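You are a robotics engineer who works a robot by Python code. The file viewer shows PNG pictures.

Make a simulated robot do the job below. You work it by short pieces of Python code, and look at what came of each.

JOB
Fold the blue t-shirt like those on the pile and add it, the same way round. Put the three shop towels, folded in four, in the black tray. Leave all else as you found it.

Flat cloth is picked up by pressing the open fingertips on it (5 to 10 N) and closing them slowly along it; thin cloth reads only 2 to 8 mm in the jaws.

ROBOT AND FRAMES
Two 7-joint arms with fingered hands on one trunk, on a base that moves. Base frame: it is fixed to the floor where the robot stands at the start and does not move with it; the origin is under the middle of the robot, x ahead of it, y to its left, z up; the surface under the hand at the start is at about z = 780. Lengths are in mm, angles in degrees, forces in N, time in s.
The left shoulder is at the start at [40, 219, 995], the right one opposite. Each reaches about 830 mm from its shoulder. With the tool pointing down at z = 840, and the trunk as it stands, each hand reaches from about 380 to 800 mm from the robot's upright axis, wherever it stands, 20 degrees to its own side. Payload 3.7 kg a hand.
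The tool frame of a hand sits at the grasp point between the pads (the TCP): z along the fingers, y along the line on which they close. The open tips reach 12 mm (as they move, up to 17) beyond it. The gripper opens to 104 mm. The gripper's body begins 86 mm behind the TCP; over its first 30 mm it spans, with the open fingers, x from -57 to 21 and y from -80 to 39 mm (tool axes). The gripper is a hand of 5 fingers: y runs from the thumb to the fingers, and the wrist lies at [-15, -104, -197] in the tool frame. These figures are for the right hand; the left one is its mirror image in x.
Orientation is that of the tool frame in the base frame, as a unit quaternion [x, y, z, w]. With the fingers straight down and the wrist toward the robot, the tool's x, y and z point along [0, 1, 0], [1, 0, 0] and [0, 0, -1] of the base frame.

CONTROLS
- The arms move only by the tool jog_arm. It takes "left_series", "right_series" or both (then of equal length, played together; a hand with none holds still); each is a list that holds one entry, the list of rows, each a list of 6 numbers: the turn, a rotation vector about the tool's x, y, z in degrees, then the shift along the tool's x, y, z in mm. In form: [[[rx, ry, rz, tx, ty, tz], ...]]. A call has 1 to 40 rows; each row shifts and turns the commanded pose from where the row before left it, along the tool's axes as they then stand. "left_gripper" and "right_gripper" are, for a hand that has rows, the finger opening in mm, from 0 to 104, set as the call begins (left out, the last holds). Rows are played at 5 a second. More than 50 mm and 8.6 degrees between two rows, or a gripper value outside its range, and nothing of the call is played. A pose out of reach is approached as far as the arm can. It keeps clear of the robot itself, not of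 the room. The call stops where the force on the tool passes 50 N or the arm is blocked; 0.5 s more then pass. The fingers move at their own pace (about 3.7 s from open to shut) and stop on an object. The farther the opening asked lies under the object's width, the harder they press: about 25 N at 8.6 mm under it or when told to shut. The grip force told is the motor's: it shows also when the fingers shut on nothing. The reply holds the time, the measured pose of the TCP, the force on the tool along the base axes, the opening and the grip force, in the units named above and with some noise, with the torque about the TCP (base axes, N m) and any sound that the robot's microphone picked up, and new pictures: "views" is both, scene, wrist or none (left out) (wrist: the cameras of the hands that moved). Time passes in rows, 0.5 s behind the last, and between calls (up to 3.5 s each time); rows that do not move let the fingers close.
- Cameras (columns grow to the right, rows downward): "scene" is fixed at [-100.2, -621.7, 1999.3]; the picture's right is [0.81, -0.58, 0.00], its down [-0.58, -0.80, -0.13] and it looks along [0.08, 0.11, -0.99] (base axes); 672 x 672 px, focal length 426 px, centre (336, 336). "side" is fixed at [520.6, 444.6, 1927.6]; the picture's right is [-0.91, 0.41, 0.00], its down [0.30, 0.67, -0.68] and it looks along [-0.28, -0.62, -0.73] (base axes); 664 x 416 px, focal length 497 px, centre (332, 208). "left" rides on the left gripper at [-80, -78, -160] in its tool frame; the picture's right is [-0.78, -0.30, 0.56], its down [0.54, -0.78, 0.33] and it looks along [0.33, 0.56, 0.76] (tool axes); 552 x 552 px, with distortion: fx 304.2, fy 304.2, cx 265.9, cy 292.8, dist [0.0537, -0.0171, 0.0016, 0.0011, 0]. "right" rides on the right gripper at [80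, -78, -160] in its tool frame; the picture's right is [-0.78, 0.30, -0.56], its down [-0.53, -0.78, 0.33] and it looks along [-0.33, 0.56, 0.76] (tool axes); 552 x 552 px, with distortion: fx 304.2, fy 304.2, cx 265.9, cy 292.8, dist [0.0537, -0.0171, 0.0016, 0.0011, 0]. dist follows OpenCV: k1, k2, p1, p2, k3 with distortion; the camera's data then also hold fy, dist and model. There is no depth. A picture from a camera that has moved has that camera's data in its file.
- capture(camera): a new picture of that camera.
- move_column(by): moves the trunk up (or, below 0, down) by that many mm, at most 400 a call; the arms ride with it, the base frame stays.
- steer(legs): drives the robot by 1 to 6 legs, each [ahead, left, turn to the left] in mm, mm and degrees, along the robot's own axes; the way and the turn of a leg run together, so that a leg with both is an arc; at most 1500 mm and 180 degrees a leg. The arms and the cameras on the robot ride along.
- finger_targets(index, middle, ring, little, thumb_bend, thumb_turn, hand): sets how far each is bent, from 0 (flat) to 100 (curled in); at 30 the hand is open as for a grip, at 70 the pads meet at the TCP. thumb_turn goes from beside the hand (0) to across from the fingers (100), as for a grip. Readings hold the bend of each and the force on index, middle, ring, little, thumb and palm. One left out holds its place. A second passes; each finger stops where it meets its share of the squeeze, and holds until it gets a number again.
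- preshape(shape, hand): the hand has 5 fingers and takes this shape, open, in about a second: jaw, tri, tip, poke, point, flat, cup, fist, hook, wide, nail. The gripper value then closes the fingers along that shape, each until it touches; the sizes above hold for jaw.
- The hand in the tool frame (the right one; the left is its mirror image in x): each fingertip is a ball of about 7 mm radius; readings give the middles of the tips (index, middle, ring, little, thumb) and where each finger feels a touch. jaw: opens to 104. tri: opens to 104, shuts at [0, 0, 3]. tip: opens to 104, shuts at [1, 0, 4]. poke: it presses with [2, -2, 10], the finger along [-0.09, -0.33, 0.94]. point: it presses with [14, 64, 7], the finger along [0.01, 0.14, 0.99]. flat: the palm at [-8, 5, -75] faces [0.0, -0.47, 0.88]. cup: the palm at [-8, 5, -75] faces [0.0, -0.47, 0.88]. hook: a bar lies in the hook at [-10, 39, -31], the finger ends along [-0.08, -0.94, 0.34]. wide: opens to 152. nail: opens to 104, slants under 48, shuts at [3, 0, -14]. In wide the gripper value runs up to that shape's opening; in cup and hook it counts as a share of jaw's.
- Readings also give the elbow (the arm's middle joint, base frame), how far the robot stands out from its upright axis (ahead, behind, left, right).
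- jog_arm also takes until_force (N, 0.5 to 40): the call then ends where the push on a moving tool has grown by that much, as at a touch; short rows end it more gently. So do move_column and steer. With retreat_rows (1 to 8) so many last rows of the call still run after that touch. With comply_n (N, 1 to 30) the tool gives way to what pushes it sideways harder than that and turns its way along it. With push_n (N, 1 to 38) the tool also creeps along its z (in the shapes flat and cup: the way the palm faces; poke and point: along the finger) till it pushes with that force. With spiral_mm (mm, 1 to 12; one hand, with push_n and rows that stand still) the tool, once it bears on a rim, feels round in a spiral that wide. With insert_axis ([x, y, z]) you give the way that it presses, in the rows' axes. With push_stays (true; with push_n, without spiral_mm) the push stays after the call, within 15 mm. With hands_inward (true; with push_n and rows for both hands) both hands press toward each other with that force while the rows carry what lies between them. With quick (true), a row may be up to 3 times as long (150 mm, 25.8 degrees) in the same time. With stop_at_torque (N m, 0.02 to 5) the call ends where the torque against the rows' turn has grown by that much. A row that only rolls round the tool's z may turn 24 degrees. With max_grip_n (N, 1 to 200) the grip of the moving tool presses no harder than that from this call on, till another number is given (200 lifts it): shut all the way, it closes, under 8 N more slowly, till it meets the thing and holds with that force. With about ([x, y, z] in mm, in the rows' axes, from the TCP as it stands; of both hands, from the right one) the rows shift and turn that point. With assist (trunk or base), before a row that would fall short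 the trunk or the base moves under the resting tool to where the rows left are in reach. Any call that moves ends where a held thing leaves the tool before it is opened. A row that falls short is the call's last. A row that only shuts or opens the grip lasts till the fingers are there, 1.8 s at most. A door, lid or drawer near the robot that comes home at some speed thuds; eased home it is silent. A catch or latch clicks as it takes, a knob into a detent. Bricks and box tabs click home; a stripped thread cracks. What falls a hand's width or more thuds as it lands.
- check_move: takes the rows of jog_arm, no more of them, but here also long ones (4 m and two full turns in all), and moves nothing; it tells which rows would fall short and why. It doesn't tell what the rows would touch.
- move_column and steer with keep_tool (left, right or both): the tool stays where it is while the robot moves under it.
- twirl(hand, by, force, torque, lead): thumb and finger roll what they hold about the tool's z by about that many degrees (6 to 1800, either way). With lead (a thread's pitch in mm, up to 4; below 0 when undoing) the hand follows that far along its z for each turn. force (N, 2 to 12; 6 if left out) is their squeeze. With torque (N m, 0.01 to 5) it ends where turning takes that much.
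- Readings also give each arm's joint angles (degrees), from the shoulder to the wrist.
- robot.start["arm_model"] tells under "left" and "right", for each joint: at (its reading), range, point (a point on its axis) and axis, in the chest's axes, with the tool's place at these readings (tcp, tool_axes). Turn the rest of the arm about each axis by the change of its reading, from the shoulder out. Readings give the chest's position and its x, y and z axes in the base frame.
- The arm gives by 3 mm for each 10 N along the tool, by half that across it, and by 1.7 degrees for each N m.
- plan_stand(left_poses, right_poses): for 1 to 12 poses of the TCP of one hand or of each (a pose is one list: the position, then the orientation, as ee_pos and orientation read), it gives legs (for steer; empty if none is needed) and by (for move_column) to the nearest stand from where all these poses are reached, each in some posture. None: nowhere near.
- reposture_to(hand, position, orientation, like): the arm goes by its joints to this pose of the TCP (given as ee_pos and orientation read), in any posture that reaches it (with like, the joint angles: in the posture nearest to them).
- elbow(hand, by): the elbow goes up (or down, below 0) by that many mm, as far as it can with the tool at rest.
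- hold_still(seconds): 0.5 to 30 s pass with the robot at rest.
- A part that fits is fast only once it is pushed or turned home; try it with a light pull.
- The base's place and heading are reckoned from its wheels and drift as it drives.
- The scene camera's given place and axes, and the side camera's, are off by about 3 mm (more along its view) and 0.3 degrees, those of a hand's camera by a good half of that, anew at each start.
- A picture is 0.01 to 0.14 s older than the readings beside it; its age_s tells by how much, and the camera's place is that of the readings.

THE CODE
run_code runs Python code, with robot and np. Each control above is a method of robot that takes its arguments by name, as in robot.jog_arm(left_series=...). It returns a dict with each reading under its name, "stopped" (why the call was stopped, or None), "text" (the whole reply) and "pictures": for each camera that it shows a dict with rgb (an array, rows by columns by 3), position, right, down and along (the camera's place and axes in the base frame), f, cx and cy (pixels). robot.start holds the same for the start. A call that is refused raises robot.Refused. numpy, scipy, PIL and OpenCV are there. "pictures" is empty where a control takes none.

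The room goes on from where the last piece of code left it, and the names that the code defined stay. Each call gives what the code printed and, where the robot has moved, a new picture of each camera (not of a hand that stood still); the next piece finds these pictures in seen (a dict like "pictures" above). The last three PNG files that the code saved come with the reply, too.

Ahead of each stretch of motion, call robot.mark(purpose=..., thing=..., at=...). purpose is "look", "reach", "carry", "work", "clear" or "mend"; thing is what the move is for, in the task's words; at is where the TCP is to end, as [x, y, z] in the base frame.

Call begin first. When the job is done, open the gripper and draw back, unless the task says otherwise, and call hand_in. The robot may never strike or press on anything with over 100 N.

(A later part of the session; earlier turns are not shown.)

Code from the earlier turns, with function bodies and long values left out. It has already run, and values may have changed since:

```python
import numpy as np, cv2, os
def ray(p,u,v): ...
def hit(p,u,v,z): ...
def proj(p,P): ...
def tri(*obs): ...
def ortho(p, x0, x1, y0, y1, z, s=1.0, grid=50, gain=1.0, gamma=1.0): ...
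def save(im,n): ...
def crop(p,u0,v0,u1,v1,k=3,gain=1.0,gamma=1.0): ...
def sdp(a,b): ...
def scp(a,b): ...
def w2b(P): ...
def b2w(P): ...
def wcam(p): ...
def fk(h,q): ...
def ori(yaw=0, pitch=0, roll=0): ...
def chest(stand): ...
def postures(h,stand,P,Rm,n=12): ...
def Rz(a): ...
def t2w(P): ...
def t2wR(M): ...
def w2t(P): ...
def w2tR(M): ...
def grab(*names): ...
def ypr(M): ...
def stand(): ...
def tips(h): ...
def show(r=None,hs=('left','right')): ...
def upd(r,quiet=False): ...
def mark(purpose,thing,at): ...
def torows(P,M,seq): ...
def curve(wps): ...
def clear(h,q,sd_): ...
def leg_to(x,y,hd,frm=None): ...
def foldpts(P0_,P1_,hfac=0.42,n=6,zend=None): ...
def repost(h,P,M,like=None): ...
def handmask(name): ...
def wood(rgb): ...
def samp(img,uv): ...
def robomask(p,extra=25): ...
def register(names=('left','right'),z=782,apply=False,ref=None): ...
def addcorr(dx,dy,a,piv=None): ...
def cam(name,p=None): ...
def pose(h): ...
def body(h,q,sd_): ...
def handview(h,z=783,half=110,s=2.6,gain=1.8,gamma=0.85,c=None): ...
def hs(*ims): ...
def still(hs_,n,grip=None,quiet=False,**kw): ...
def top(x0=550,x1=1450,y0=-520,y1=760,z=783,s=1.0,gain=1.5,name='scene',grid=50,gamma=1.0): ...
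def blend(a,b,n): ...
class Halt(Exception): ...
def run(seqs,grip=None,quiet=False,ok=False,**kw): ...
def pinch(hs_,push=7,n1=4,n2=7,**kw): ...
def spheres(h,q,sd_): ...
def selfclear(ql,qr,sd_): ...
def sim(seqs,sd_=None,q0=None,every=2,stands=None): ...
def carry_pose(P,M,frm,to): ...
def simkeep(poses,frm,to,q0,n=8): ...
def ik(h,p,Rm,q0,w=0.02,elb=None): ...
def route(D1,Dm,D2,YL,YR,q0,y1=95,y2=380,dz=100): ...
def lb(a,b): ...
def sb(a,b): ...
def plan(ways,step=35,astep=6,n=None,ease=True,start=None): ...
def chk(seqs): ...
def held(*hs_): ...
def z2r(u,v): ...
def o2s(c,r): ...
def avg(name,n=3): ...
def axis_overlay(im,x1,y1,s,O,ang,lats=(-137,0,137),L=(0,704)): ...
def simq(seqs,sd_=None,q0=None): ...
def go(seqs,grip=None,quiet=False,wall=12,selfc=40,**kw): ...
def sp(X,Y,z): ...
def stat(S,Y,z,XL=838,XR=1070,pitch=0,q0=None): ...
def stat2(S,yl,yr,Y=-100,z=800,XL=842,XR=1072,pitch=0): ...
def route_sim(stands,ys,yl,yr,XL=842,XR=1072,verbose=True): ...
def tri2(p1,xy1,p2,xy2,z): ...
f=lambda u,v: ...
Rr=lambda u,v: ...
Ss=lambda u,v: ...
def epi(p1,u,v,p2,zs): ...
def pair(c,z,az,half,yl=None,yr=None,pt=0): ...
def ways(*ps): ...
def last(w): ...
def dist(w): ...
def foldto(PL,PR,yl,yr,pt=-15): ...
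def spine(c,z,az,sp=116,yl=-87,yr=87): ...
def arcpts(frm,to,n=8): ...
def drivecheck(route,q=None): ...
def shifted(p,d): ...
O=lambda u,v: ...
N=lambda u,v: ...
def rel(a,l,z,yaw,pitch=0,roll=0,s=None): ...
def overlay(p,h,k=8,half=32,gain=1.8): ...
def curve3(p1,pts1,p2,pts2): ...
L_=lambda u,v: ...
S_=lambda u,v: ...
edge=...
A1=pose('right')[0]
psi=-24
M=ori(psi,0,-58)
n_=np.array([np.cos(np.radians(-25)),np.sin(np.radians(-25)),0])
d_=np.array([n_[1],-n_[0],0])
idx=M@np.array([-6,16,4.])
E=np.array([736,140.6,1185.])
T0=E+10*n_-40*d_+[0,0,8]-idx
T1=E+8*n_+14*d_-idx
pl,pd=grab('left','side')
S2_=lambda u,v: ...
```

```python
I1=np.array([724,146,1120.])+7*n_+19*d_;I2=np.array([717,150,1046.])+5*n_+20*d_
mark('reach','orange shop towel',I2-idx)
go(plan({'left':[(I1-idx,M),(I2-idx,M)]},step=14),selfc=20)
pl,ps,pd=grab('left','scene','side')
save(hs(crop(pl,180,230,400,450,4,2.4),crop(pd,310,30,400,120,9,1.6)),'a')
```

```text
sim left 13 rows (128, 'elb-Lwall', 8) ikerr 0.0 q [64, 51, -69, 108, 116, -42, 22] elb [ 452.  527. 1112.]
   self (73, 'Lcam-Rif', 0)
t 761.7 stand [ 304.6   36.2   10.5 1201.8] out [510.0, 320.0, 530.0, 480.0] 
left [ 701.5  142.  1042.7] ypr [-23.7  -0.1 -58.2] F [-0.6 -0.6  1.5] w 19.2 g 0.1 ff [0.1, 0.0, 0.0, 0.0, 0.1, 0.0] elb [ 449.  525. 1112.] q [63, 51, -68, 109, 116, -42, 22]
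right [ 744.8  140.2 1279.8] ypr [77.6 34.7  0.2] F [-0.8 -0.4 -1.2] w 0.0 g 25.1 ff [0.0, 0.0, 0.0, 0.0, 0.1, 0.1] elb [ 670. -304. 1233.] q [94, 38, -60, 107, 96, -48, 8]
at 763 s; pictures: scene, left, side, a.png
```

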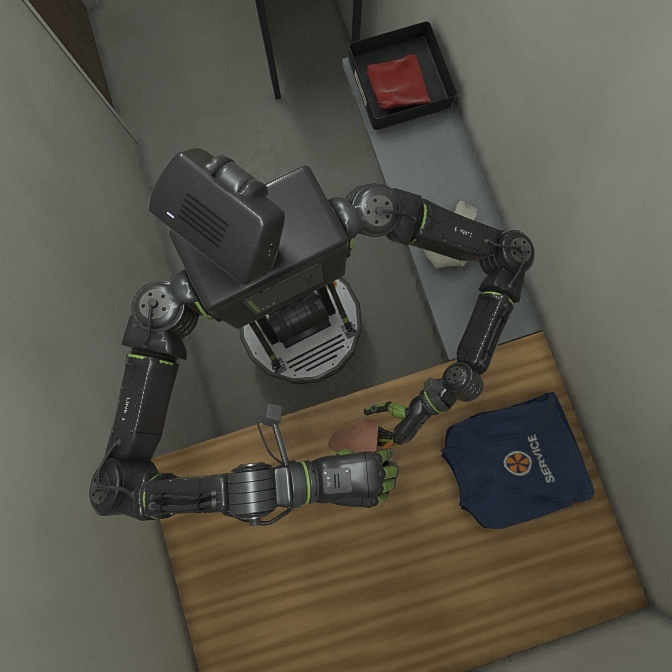

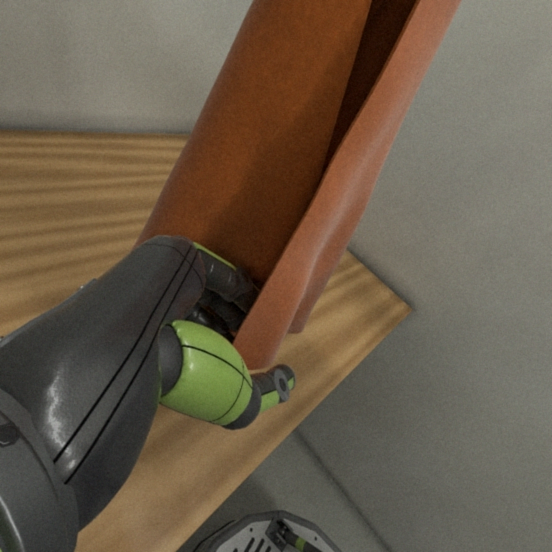

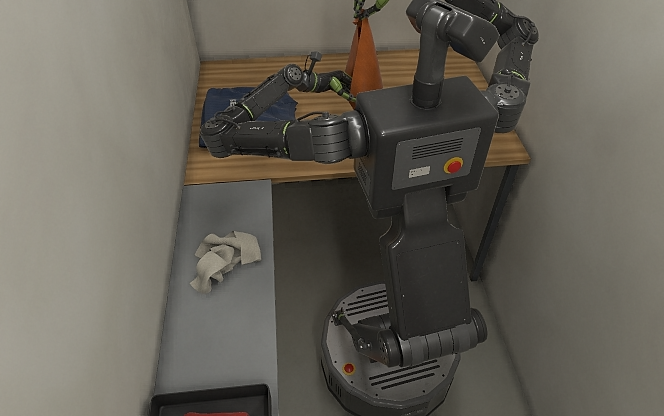

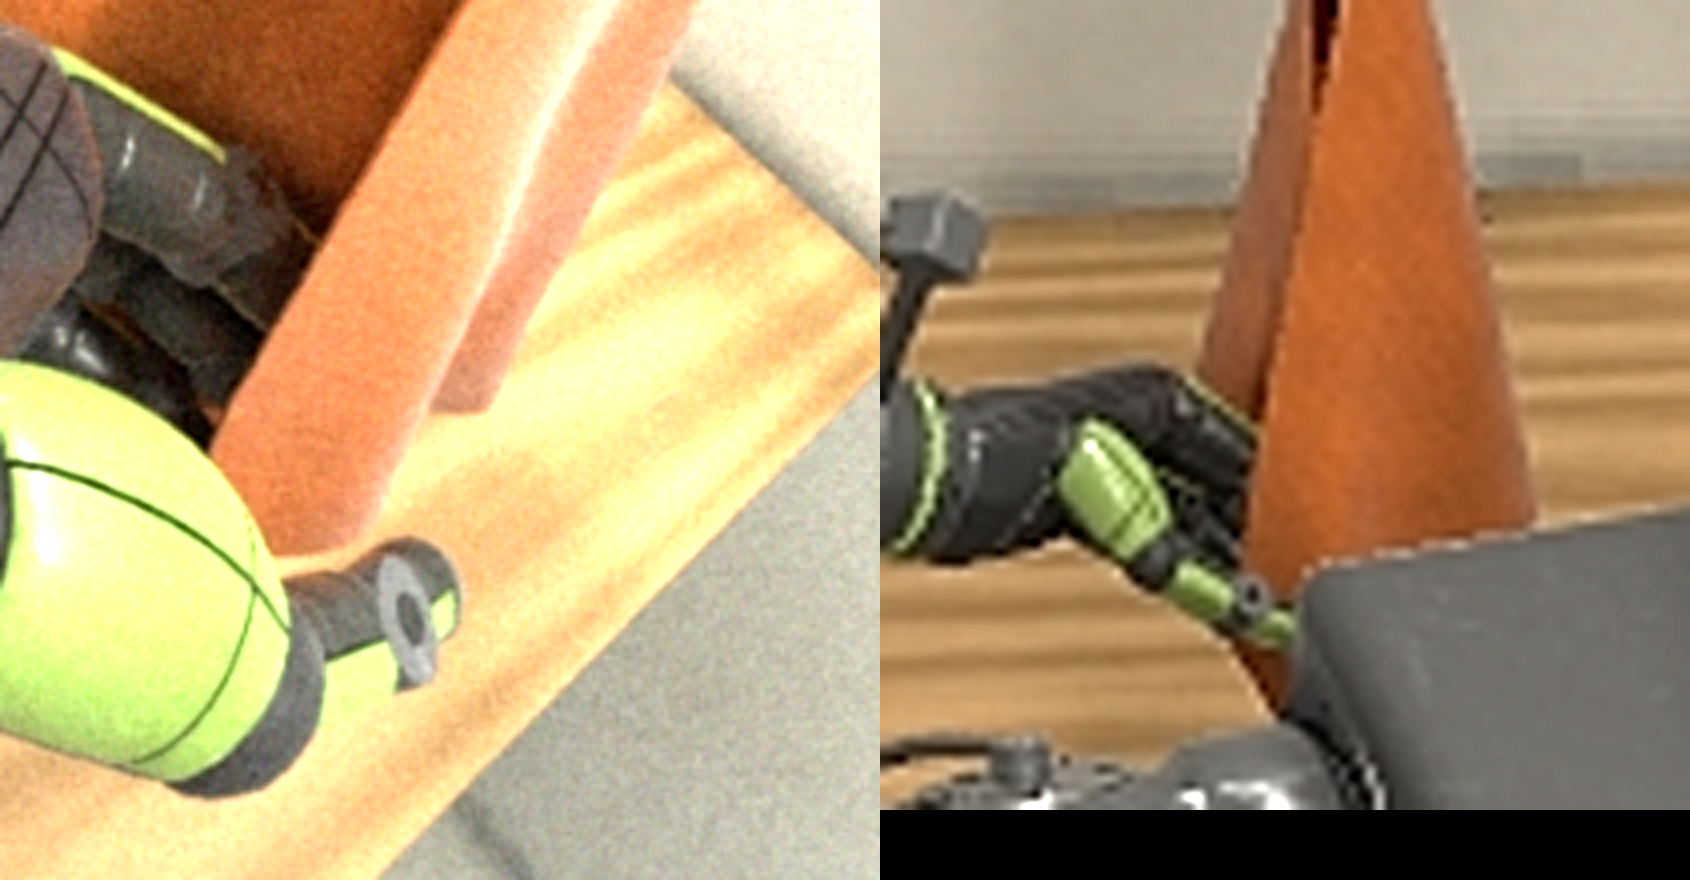

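```python
still(['left'],5,{'left':0},quiet=True)
assert held('left','right')
Yc,Xf=85,735
m1={'left':(np.array([770,200,1055.]),ori(-22,4,-48)),'right':(np.array([795,105,1250.]),ori(60,33))}
m2={'left':(np.array([870,205,1085.]),ori(-17,12,-24)),'right':(np.array([880,25,1185.]),ori(35,27))}
w=plan(ways(m1,m2,pair((Xf+230,Yc),1110,0,108,-14,14,20)),step=22,astep=5)
print(dist(w))
mark('work','orange shop towel',[Xf+230,Yc,1110])
go(w)
pr,ps,pl,pd=grab('right','scene','left','side')
save(hs(crop(ps,290,440,470,620,4.5,1.6),crop(pd,300,0,430,120,6.7,1.6)),'a')
```

```text
[237. 233. 228. 225. 221. 216. 212. 208. 206. 205. 205. 206. 206. 207.
 208. 210. 211. 213. 215. 216.]
sim left 20 rows (125, 'elb-Lwall', 2) ikerr 0.0 q [92, 23, -82, 75, 59, -49, 37] elb [ 578.  420. 1215.]
sim right 20 rows (57, 'elb-Rwall', 10) ikerr 0.0 q [87, 43, -75, 96, 45, -66, 54] elb [ 662. -322. 1194.]
   self (71, 'Lcam-Rcam', 19)
t 774.7 stand [ 304.6   36.2   10.5 1201.7] out [720.0, 310.0, 400.0, 490.0] 
left [ 965.   191.4 1111.7] ypr [-14.3  20.3   0.3] F [ 0.3 -0.1  0.2] w 0.0 g 25.1 ff [0.0, 0.1, 0.0, 0.0, 0.0, 0.0] elb [ 575.  422. 1219.] q [93, 24, -83, 76, 59, -49, 37]
right [ 966.7  -20.9 1110.7] ypr [14.3 20.1 -0.1] F [-0.8  0.1 -0.6] w 0.0 g 24.7 ff [0.0, 0.1, 0.1, 0.0, 0.0, 0.0] elb [ 663. -323. 1197.] q [88, 42, -76, 96, 45, -66, 54]
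at 776 s; pictures: scene, right, left, side, a.png
```

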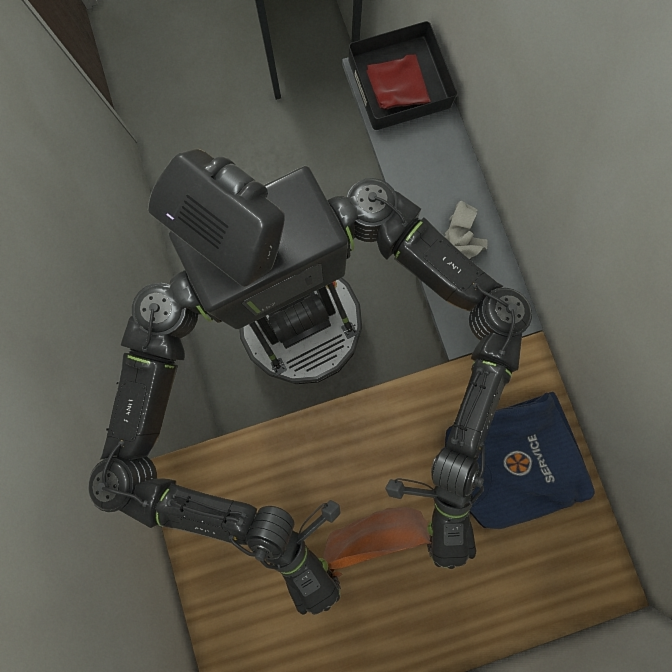

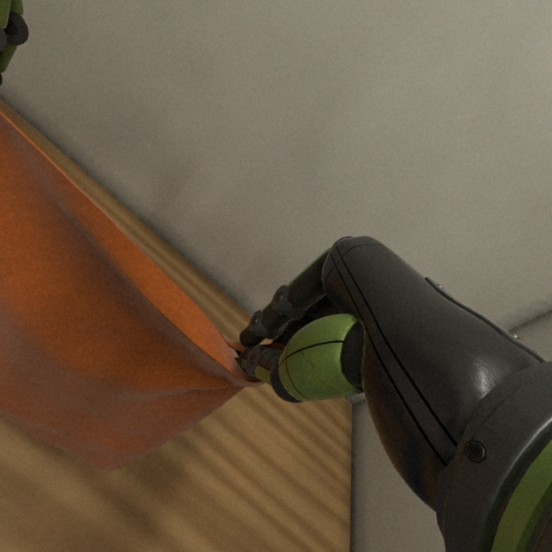

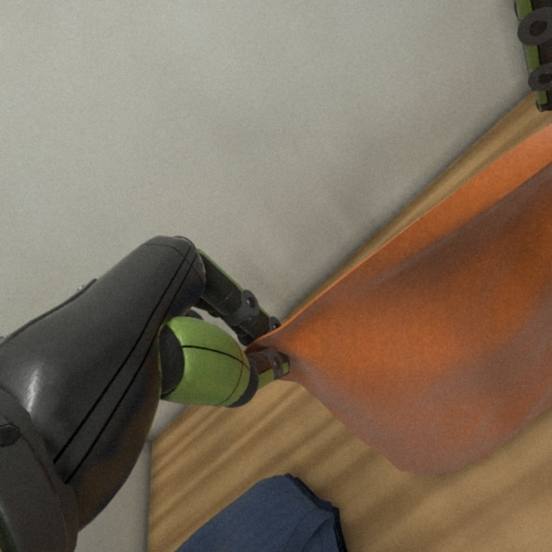

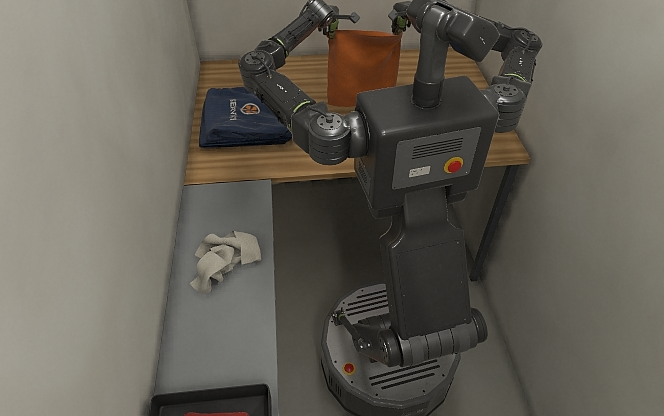

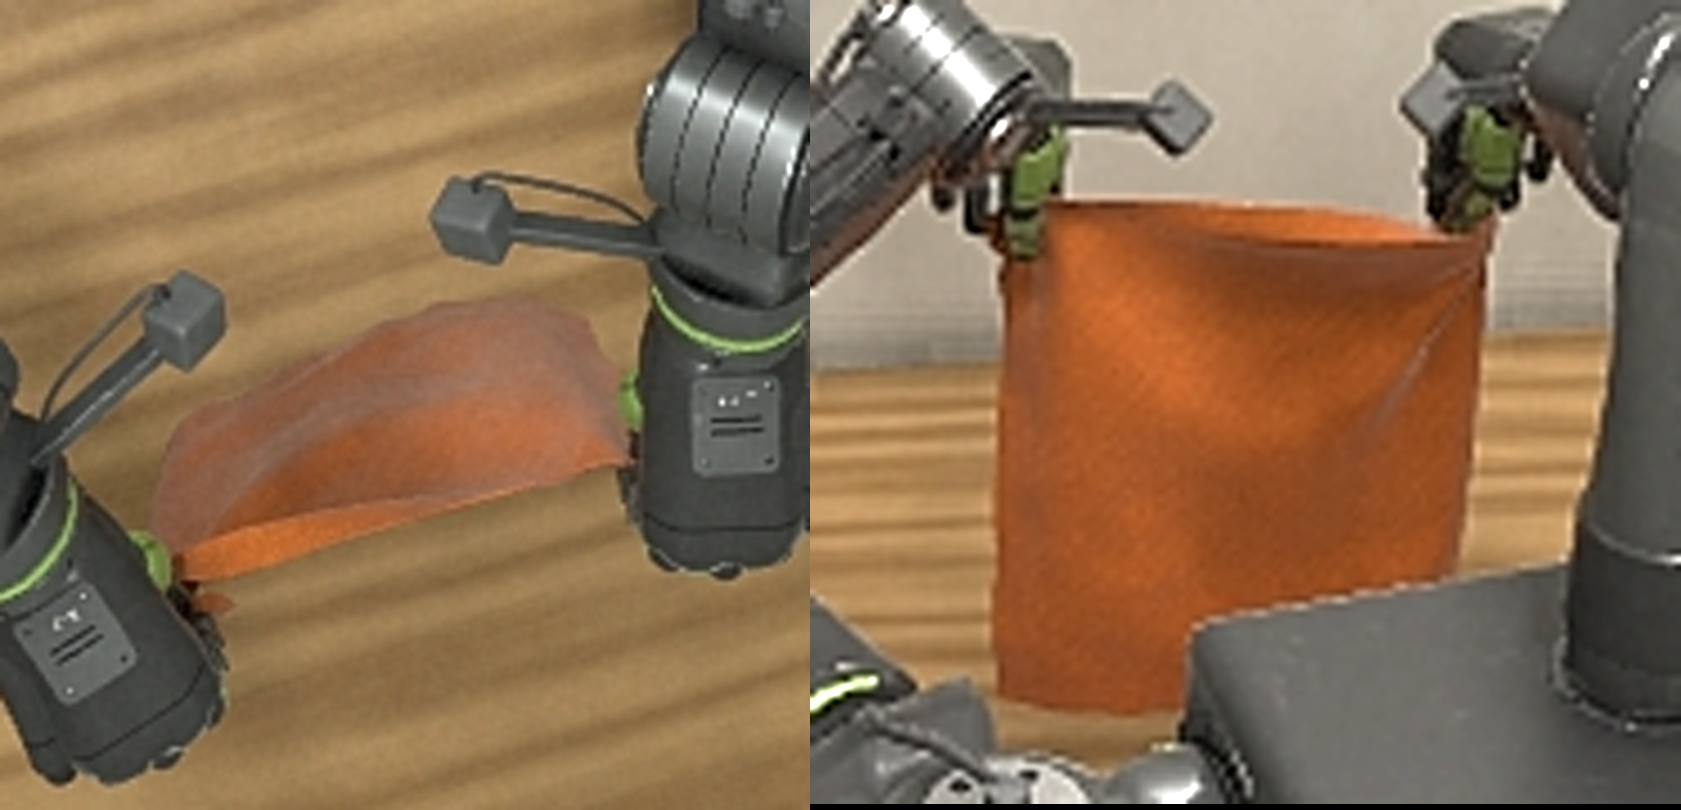

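```python
pl,pd=grab('left','side')
X,e=tri((pl,402,469),(pd,328.4,103.7));print(X,e);Lh=1111-X[2]
assert 235<Lh<300
z0=782+Lh
Yc=85
w=plan(ways(pair((948,Yc),z0+4,0,112,-12,10,18),pair((870,Yc),z0-28,0,114,-12,8,13),pair((795,Yc),z0-85,0,114,-12,8,6),pair((742,Yc),z0-135,0,114,-12,8,0)),step=20)
mark('work','orange shop towel',[742,Yc,z0-135])
go(w,selfc=25)
pr,ps,pl,pd=grab('right','scene','left','side')
save(ortho(ps,650,1050,-150,330,783,2,50,1.5),'a')
save(hs(ortho(pl,680,1000,-130,290,783,1.8,50,1.5),ortho(pr,680,1000,-130,290,783,1.8,50,1.5)),'b')
```

```text
[989.1 208.2 819.9] [9.2, 9.2]
sim left 18 rows (168, 'elb-Lwall', 17) ikerr 0.0 q [80, 41, -92, 118, 47, -67, 63] elb [ 514.  495. 1158.]
sim right 18 rows (62, 'elb-Rwall', 12) ikerr 0.0 q [71, 48, -85, 131, 38, -88, 85] elb [ 635. -350. 1133.]
   self (46, 'Lcam-Rcam', 16)
t 780.6 stand [ 304.6   36.2   10.5 1202.7] out [510.0, 310.0, 480.0, 510.0] 
left [741.5 199.8 937.5] ypr [-12.1  -0.    0.1] F [ 0.4 -1.5  0.1] w 0.0 g 25.1 ff [0.1, 0.0, 0.1, 0.0, 0.0, 0.0] elb [ 512.  495. 1163.] q [81, 41, -93, 119, 47, -66, 64]
right [741.7 -28.7 937.4] ypr [7.9 0.3 0.1] F [-0.6  1.4 -0.3] w 0.0 g 25.4 ff [0.0, 0.1, 0.0, 0.1, 0.1, 0.1] elb [ 636. -350. 1131.] q [71, 48, -85, 132, 38, -89, 86]
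at 781 s; pictures: scene, right, left, side, a.png, b.png
```

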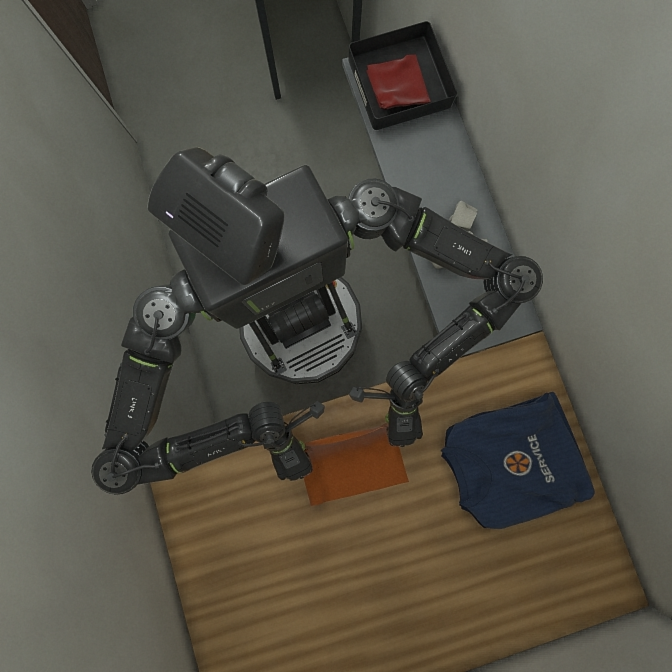

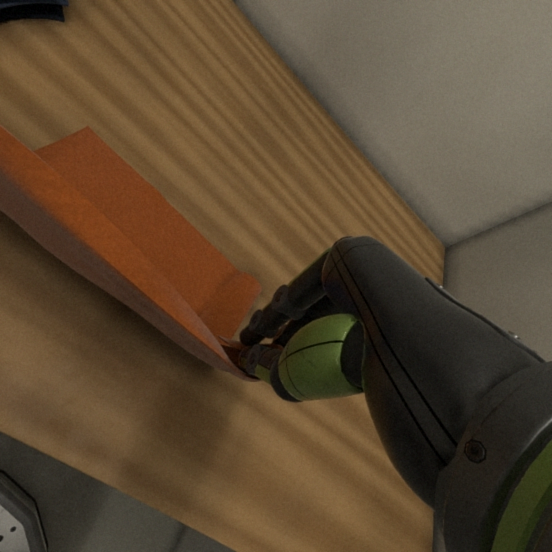

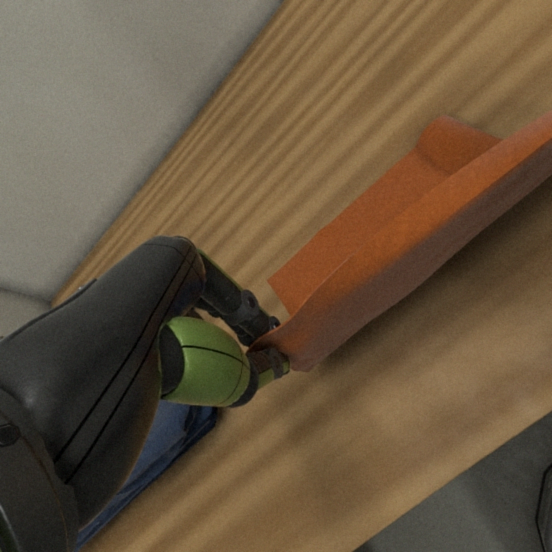

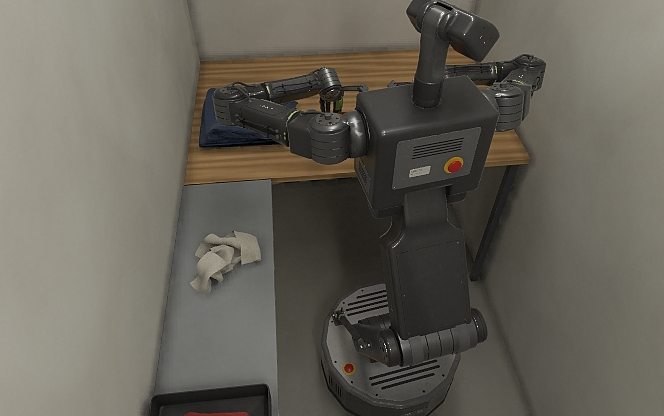

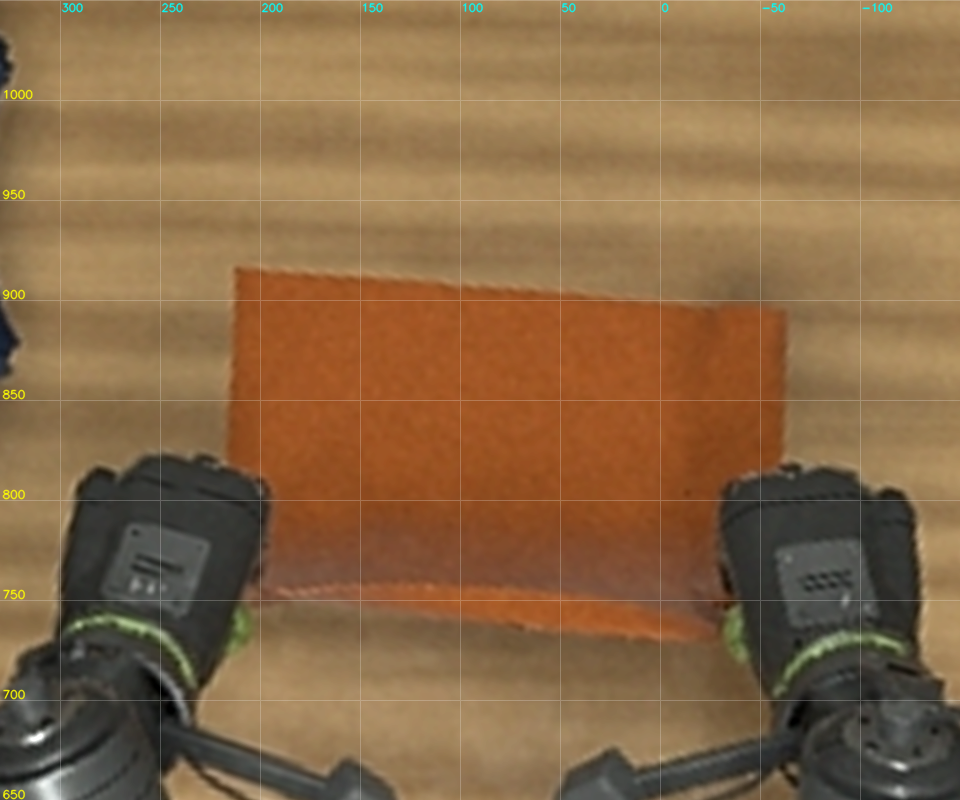

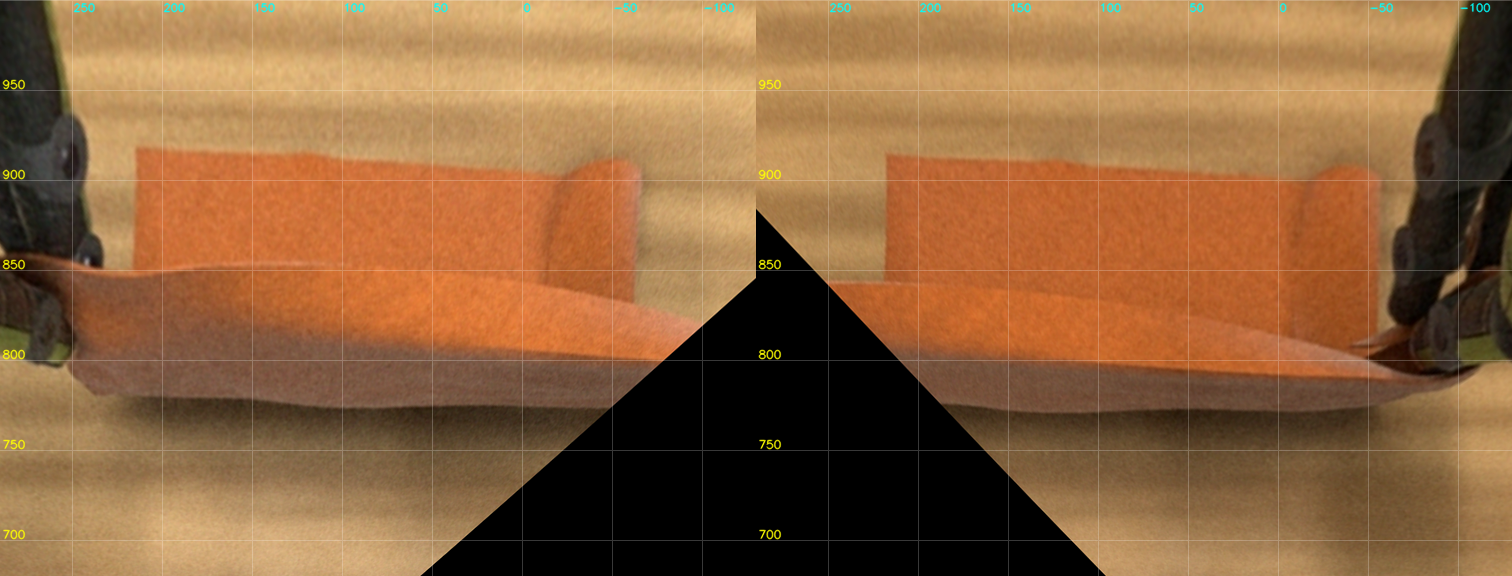

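```python
pl=avg('left',5);pr=avg('right',5);ps=avg('scene',5)
save(hs(crop(pl,395,100,515,200,7,1.9),crop(pr,180,255,290,385,6,2.0)),'a')
print(tri((pl,443,116),(pr,252,275)),tri((pl,268,280),(pr,88,126)))
```

```text
(array([846.6, -16.9, 857.7]), [1.5, 1.5]) (array([902. , 208.4, 798.9]), [0.6, 0.6])
at 781 s; pictures: a.png
```

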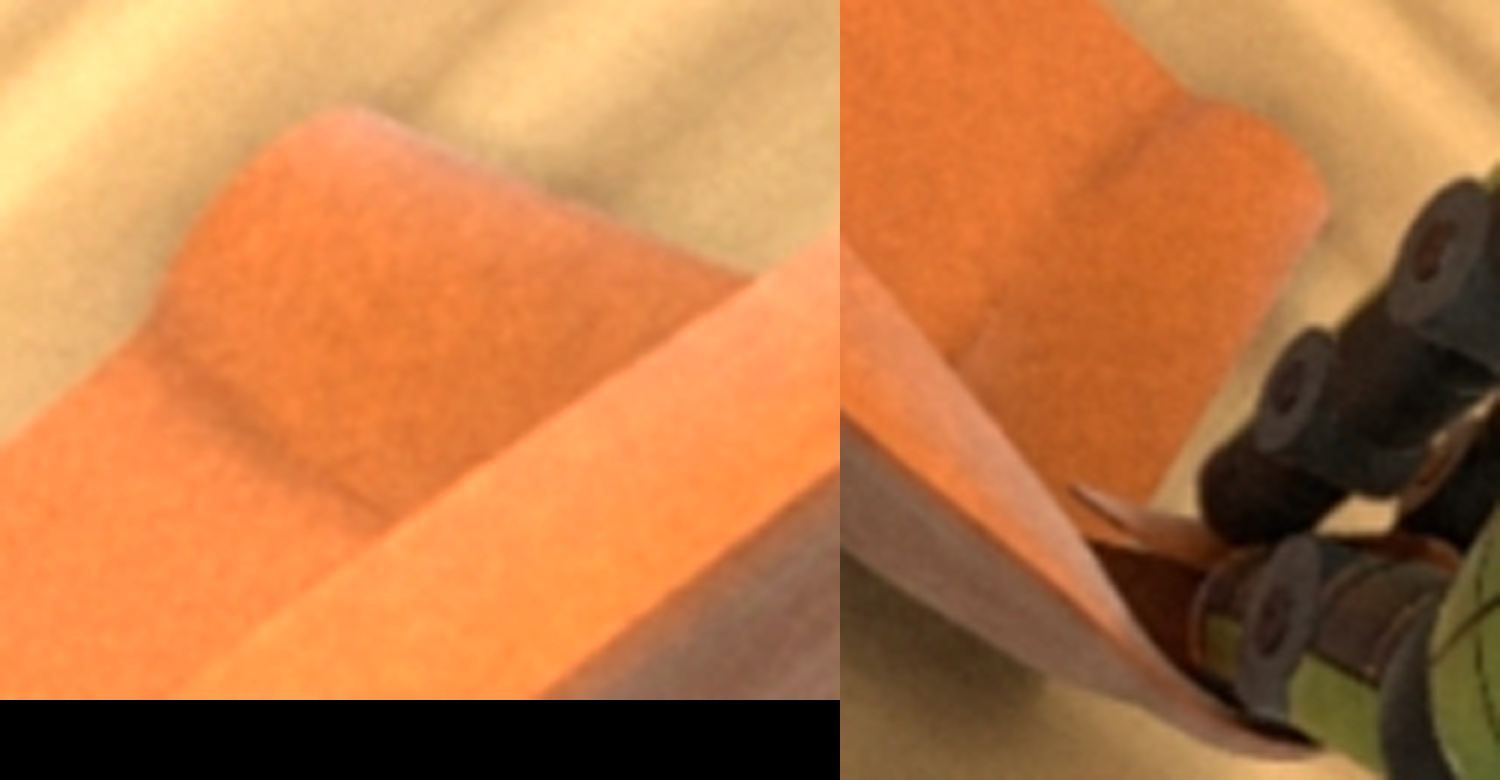

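```python
mark('mend','orange shop towel',[820,60,1010])
still(['right'],4,{'right':30},quiet=True)
W={'left':[((760,205,1010),ori(-12,6)),((790,212,1160),ori(-15,22)),((810,215,1285),ori(-20,35))],
   'right':[((770,-50,990),ori(10,2,10)),((815,0,1005),ori(15,2,40)),((830,40,1010),ori(15,0,60))]}
go(plan(W,step=24,astep=5),selfc=25)
```

```text
sim left 18 rows (141, 'elb-Lwall', 14) ikerr 0.0 q [105, 47, -72, 112, 64, -56, 45] elb [ 481.  517. 1267.]
sim right 18 rows (1, 'elb-Rwall', 6) ikerr 0.0 q [58, 56, -69, 104, 92, -23, 49] elb [ 594. -388. 1110.]
   self (56, 'Lcam-Rcam', 0)
Traceback (most recent call last):
  File "code236", line 5, in <module>
    go(plan(W,step=24,astep=5),selfc=25)
    ~~^^^^^^^^^^^^^^^^^^^^^^^^^^^^^^^^^^
  File "code121", line 11, in go
    if c<wall or s_<selfc or e>1.5: raise Halt('predicted too tight')
                                    ^^^^^^^^^^^^^^^^^^^^^^^^^^^^^^^^^
Halt: predicted too tight
at 783 s; pictures: scene, right, side
```

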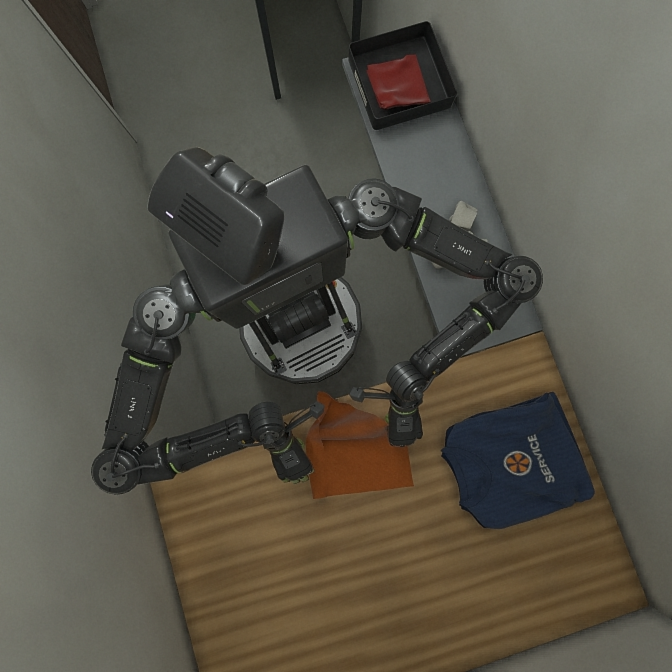

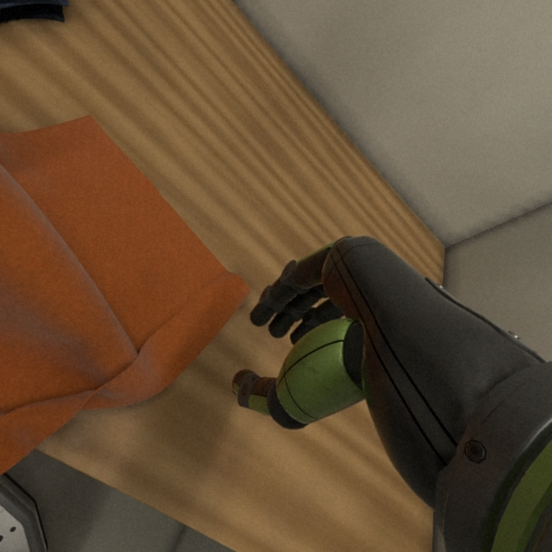

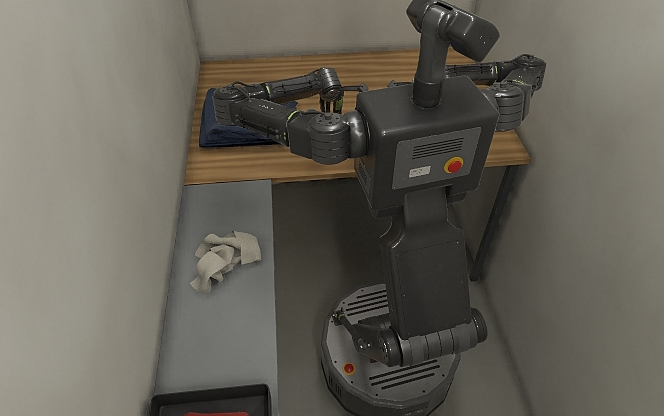

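```python
pr,ps,pl,pd=grab('right','scene','left','side')
save(hs(crop(pr,0,150,300,500,3,2.2),crop(ps,355,400,475,520,8,1.7)),'a')
save(crop(pd,280,0,380,130,7,1.6),'b')
```

```text
at 783 s; pictures: a.png, b.png
```

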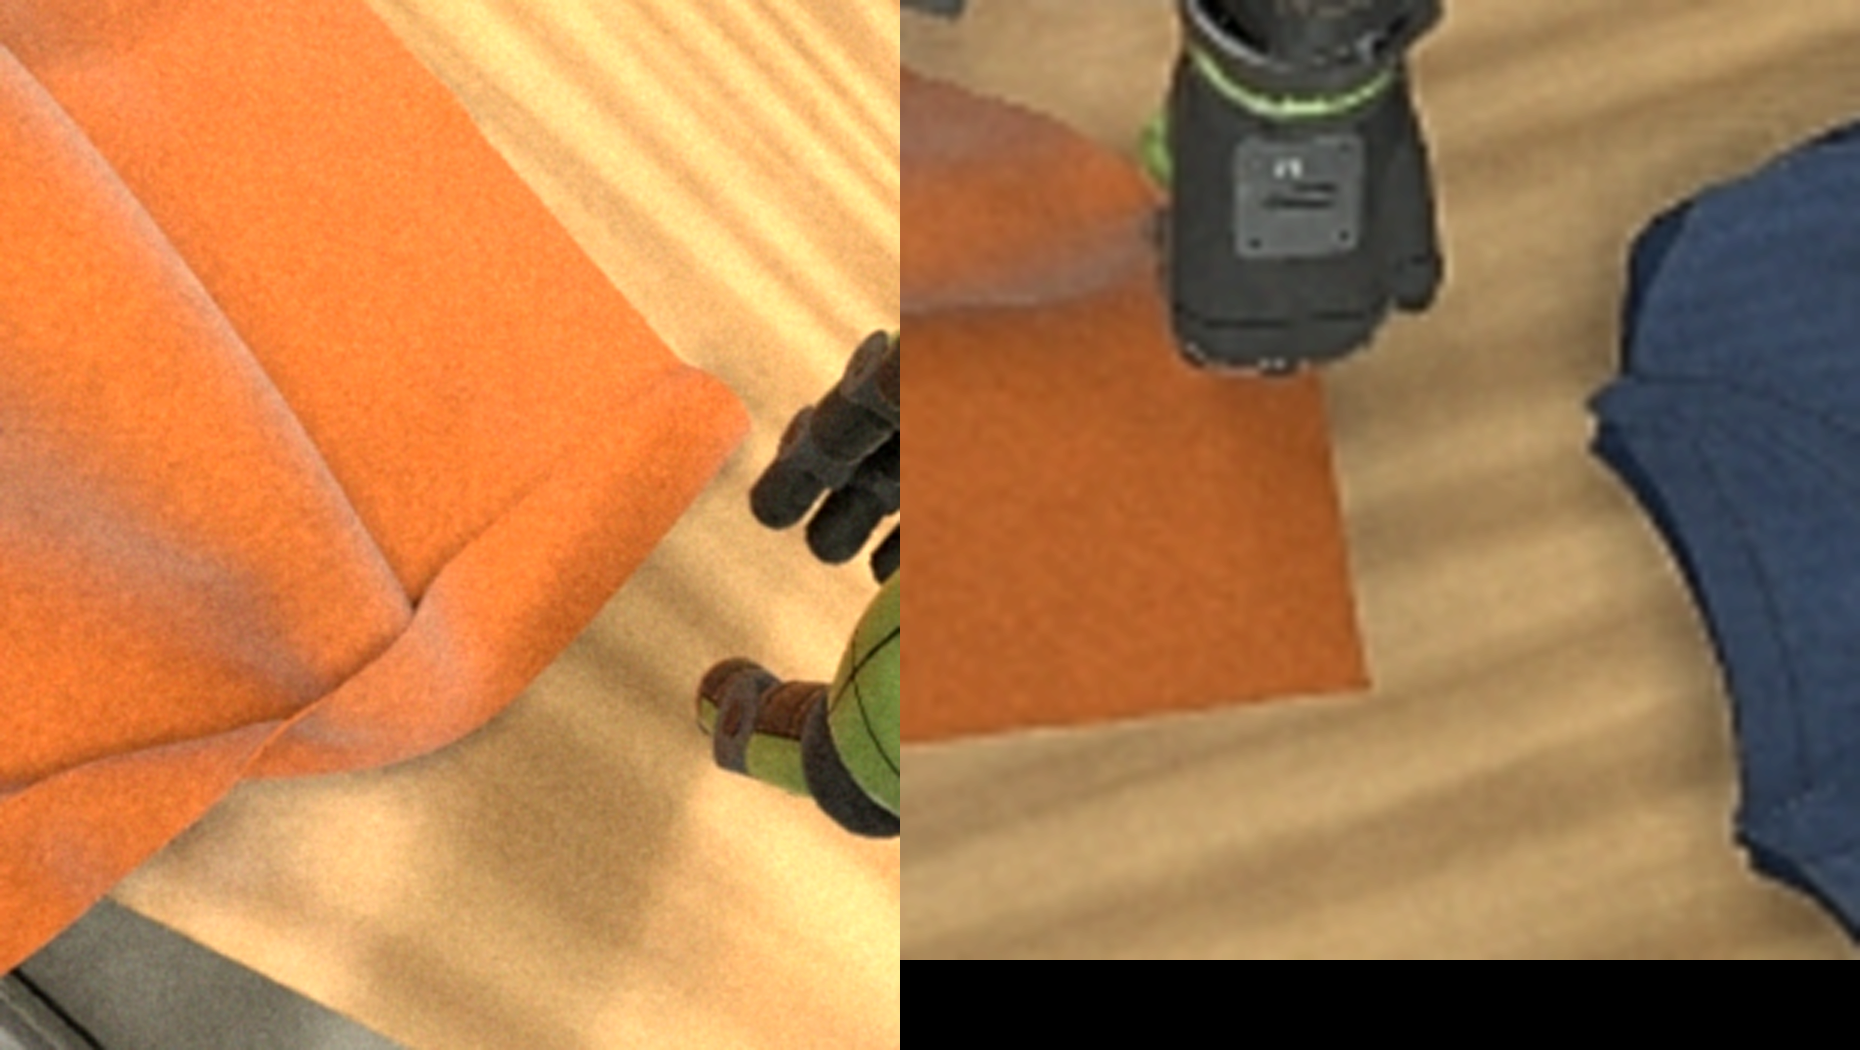

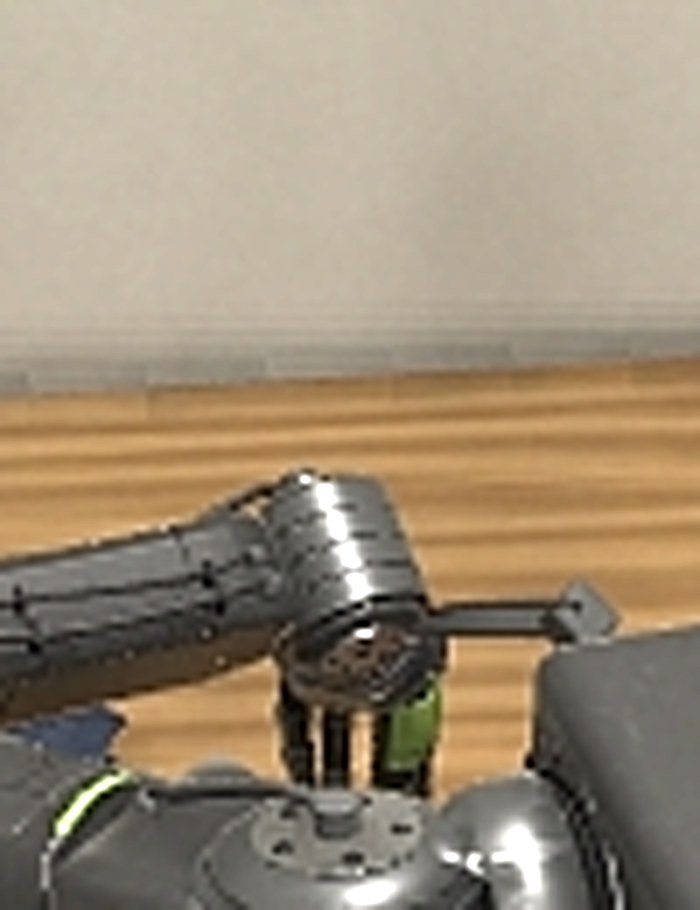

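```python
ps=avg('scene',5);pl=avg('left',3);pr=avg('right',3)
save(hs(ortho(ps,570,930,-110,260,790,2.4,50,1.6),crop(pl,252,200,552,552,2.4,1.8)),'a')
save(crop(pr,0,250,280,552,3,1.9),'b')
```

```text
at 783 s; pictures: a.png, b.png
```

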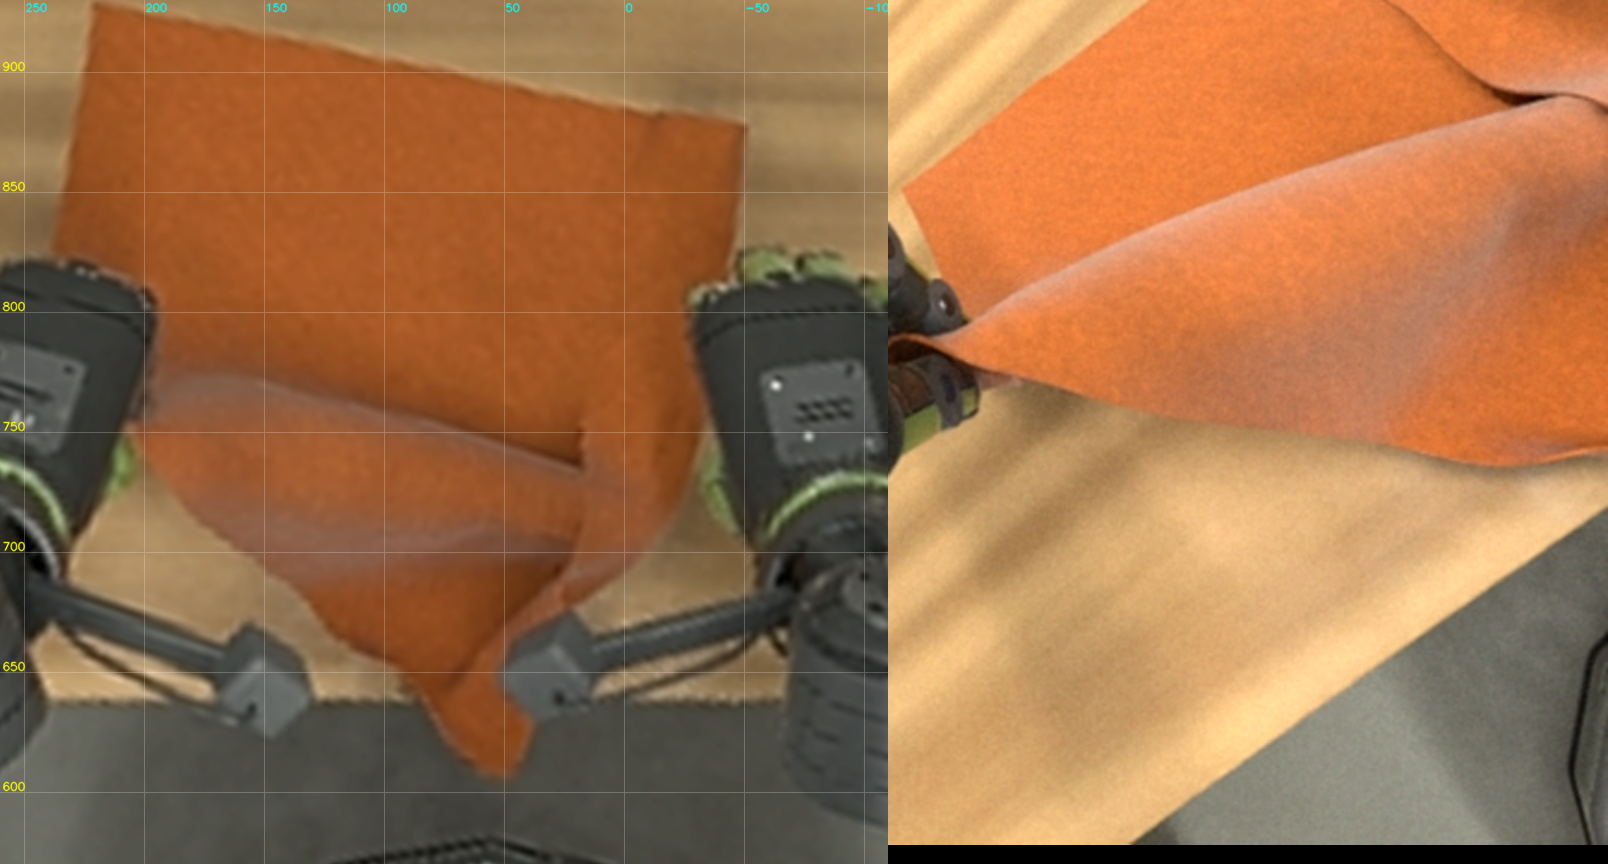

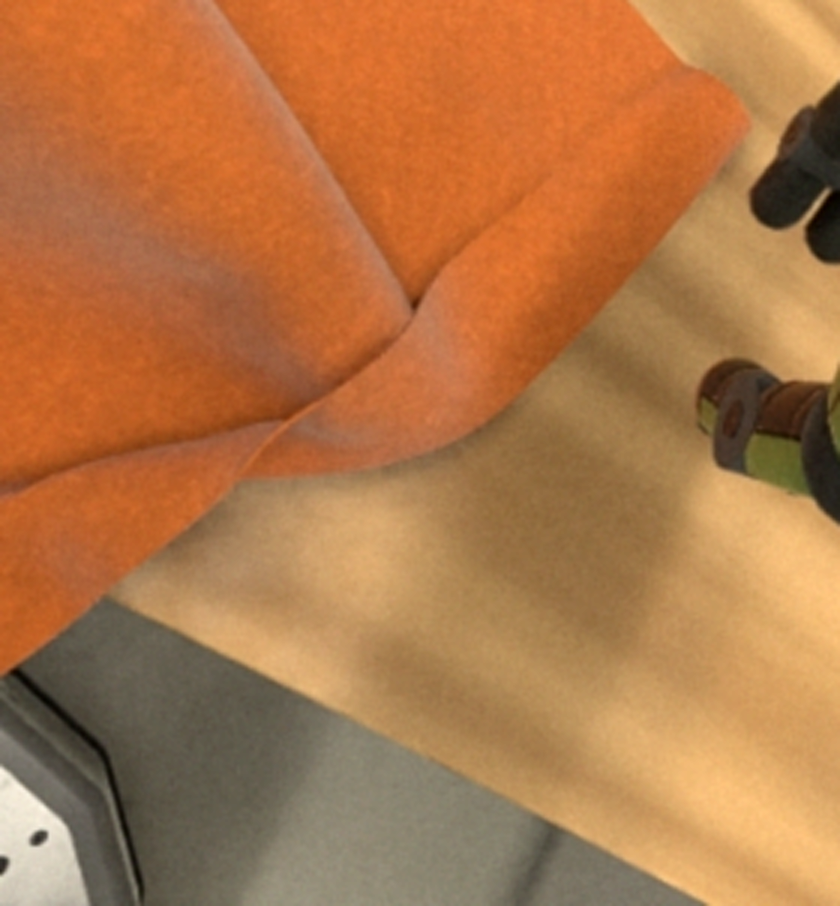

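```python
W={'left':[((770,215,1040),ori(-12,8)),((795,222,1180),ori(-15,24)),((810,222,1285),ori(-20,35))],
   'right':[((810,0,975),ori(14,0,8)),((850,40,1000),ori(20,0,32)),((850,65,1010),ori(20,0,58))]}
go(plan(W,step=22,astep=5),selfc=25)
```

```text
sim left 21 rows (139, 'elb-Lwall', 14) ikerr 0.0 q [105, 48, -72, 111, 65, -56, 44] elb [ 476.  520. 1266.]
sim right 21 rows (54, 'elb-Rwall', 16) ikerr 0.0 q [57, 47, -61, 95, 96, -34, 38] elb [ 616. -352. 1086.]
   self (49, 'Lcam-Rcam', 0)
t 787.3 stand [ 304.6   36.2   10.5 1201.9] out [610.0, 320.0, 520.0, 520.0] 
left [ 809.8  222.7 1285.9] ypr [-19.9  35.   -0. ] F [0.2 0.6 0.1] w 0.0 g 24.9 ff [0.0, 0.0, 0.1, 0.1, 0.1, 0.0] elb [ 473.  519. 1265.] q [105, 49, -71, 112, 65, -56, 44]
right [ 850.    64.9 1009.6] ypr [20.2 -0.  58.4] F [-0.6 -0.6 -0.8] w 31.1 g 0.1 ff [0.1, 0.1, 0.1, 0.0, 0.1, 0.1] elb [ 617. -355. 1090.] q [58, 48, -63, 95, 98, -33, 38]
at 787 s; pictures: scene, right, left, side
```

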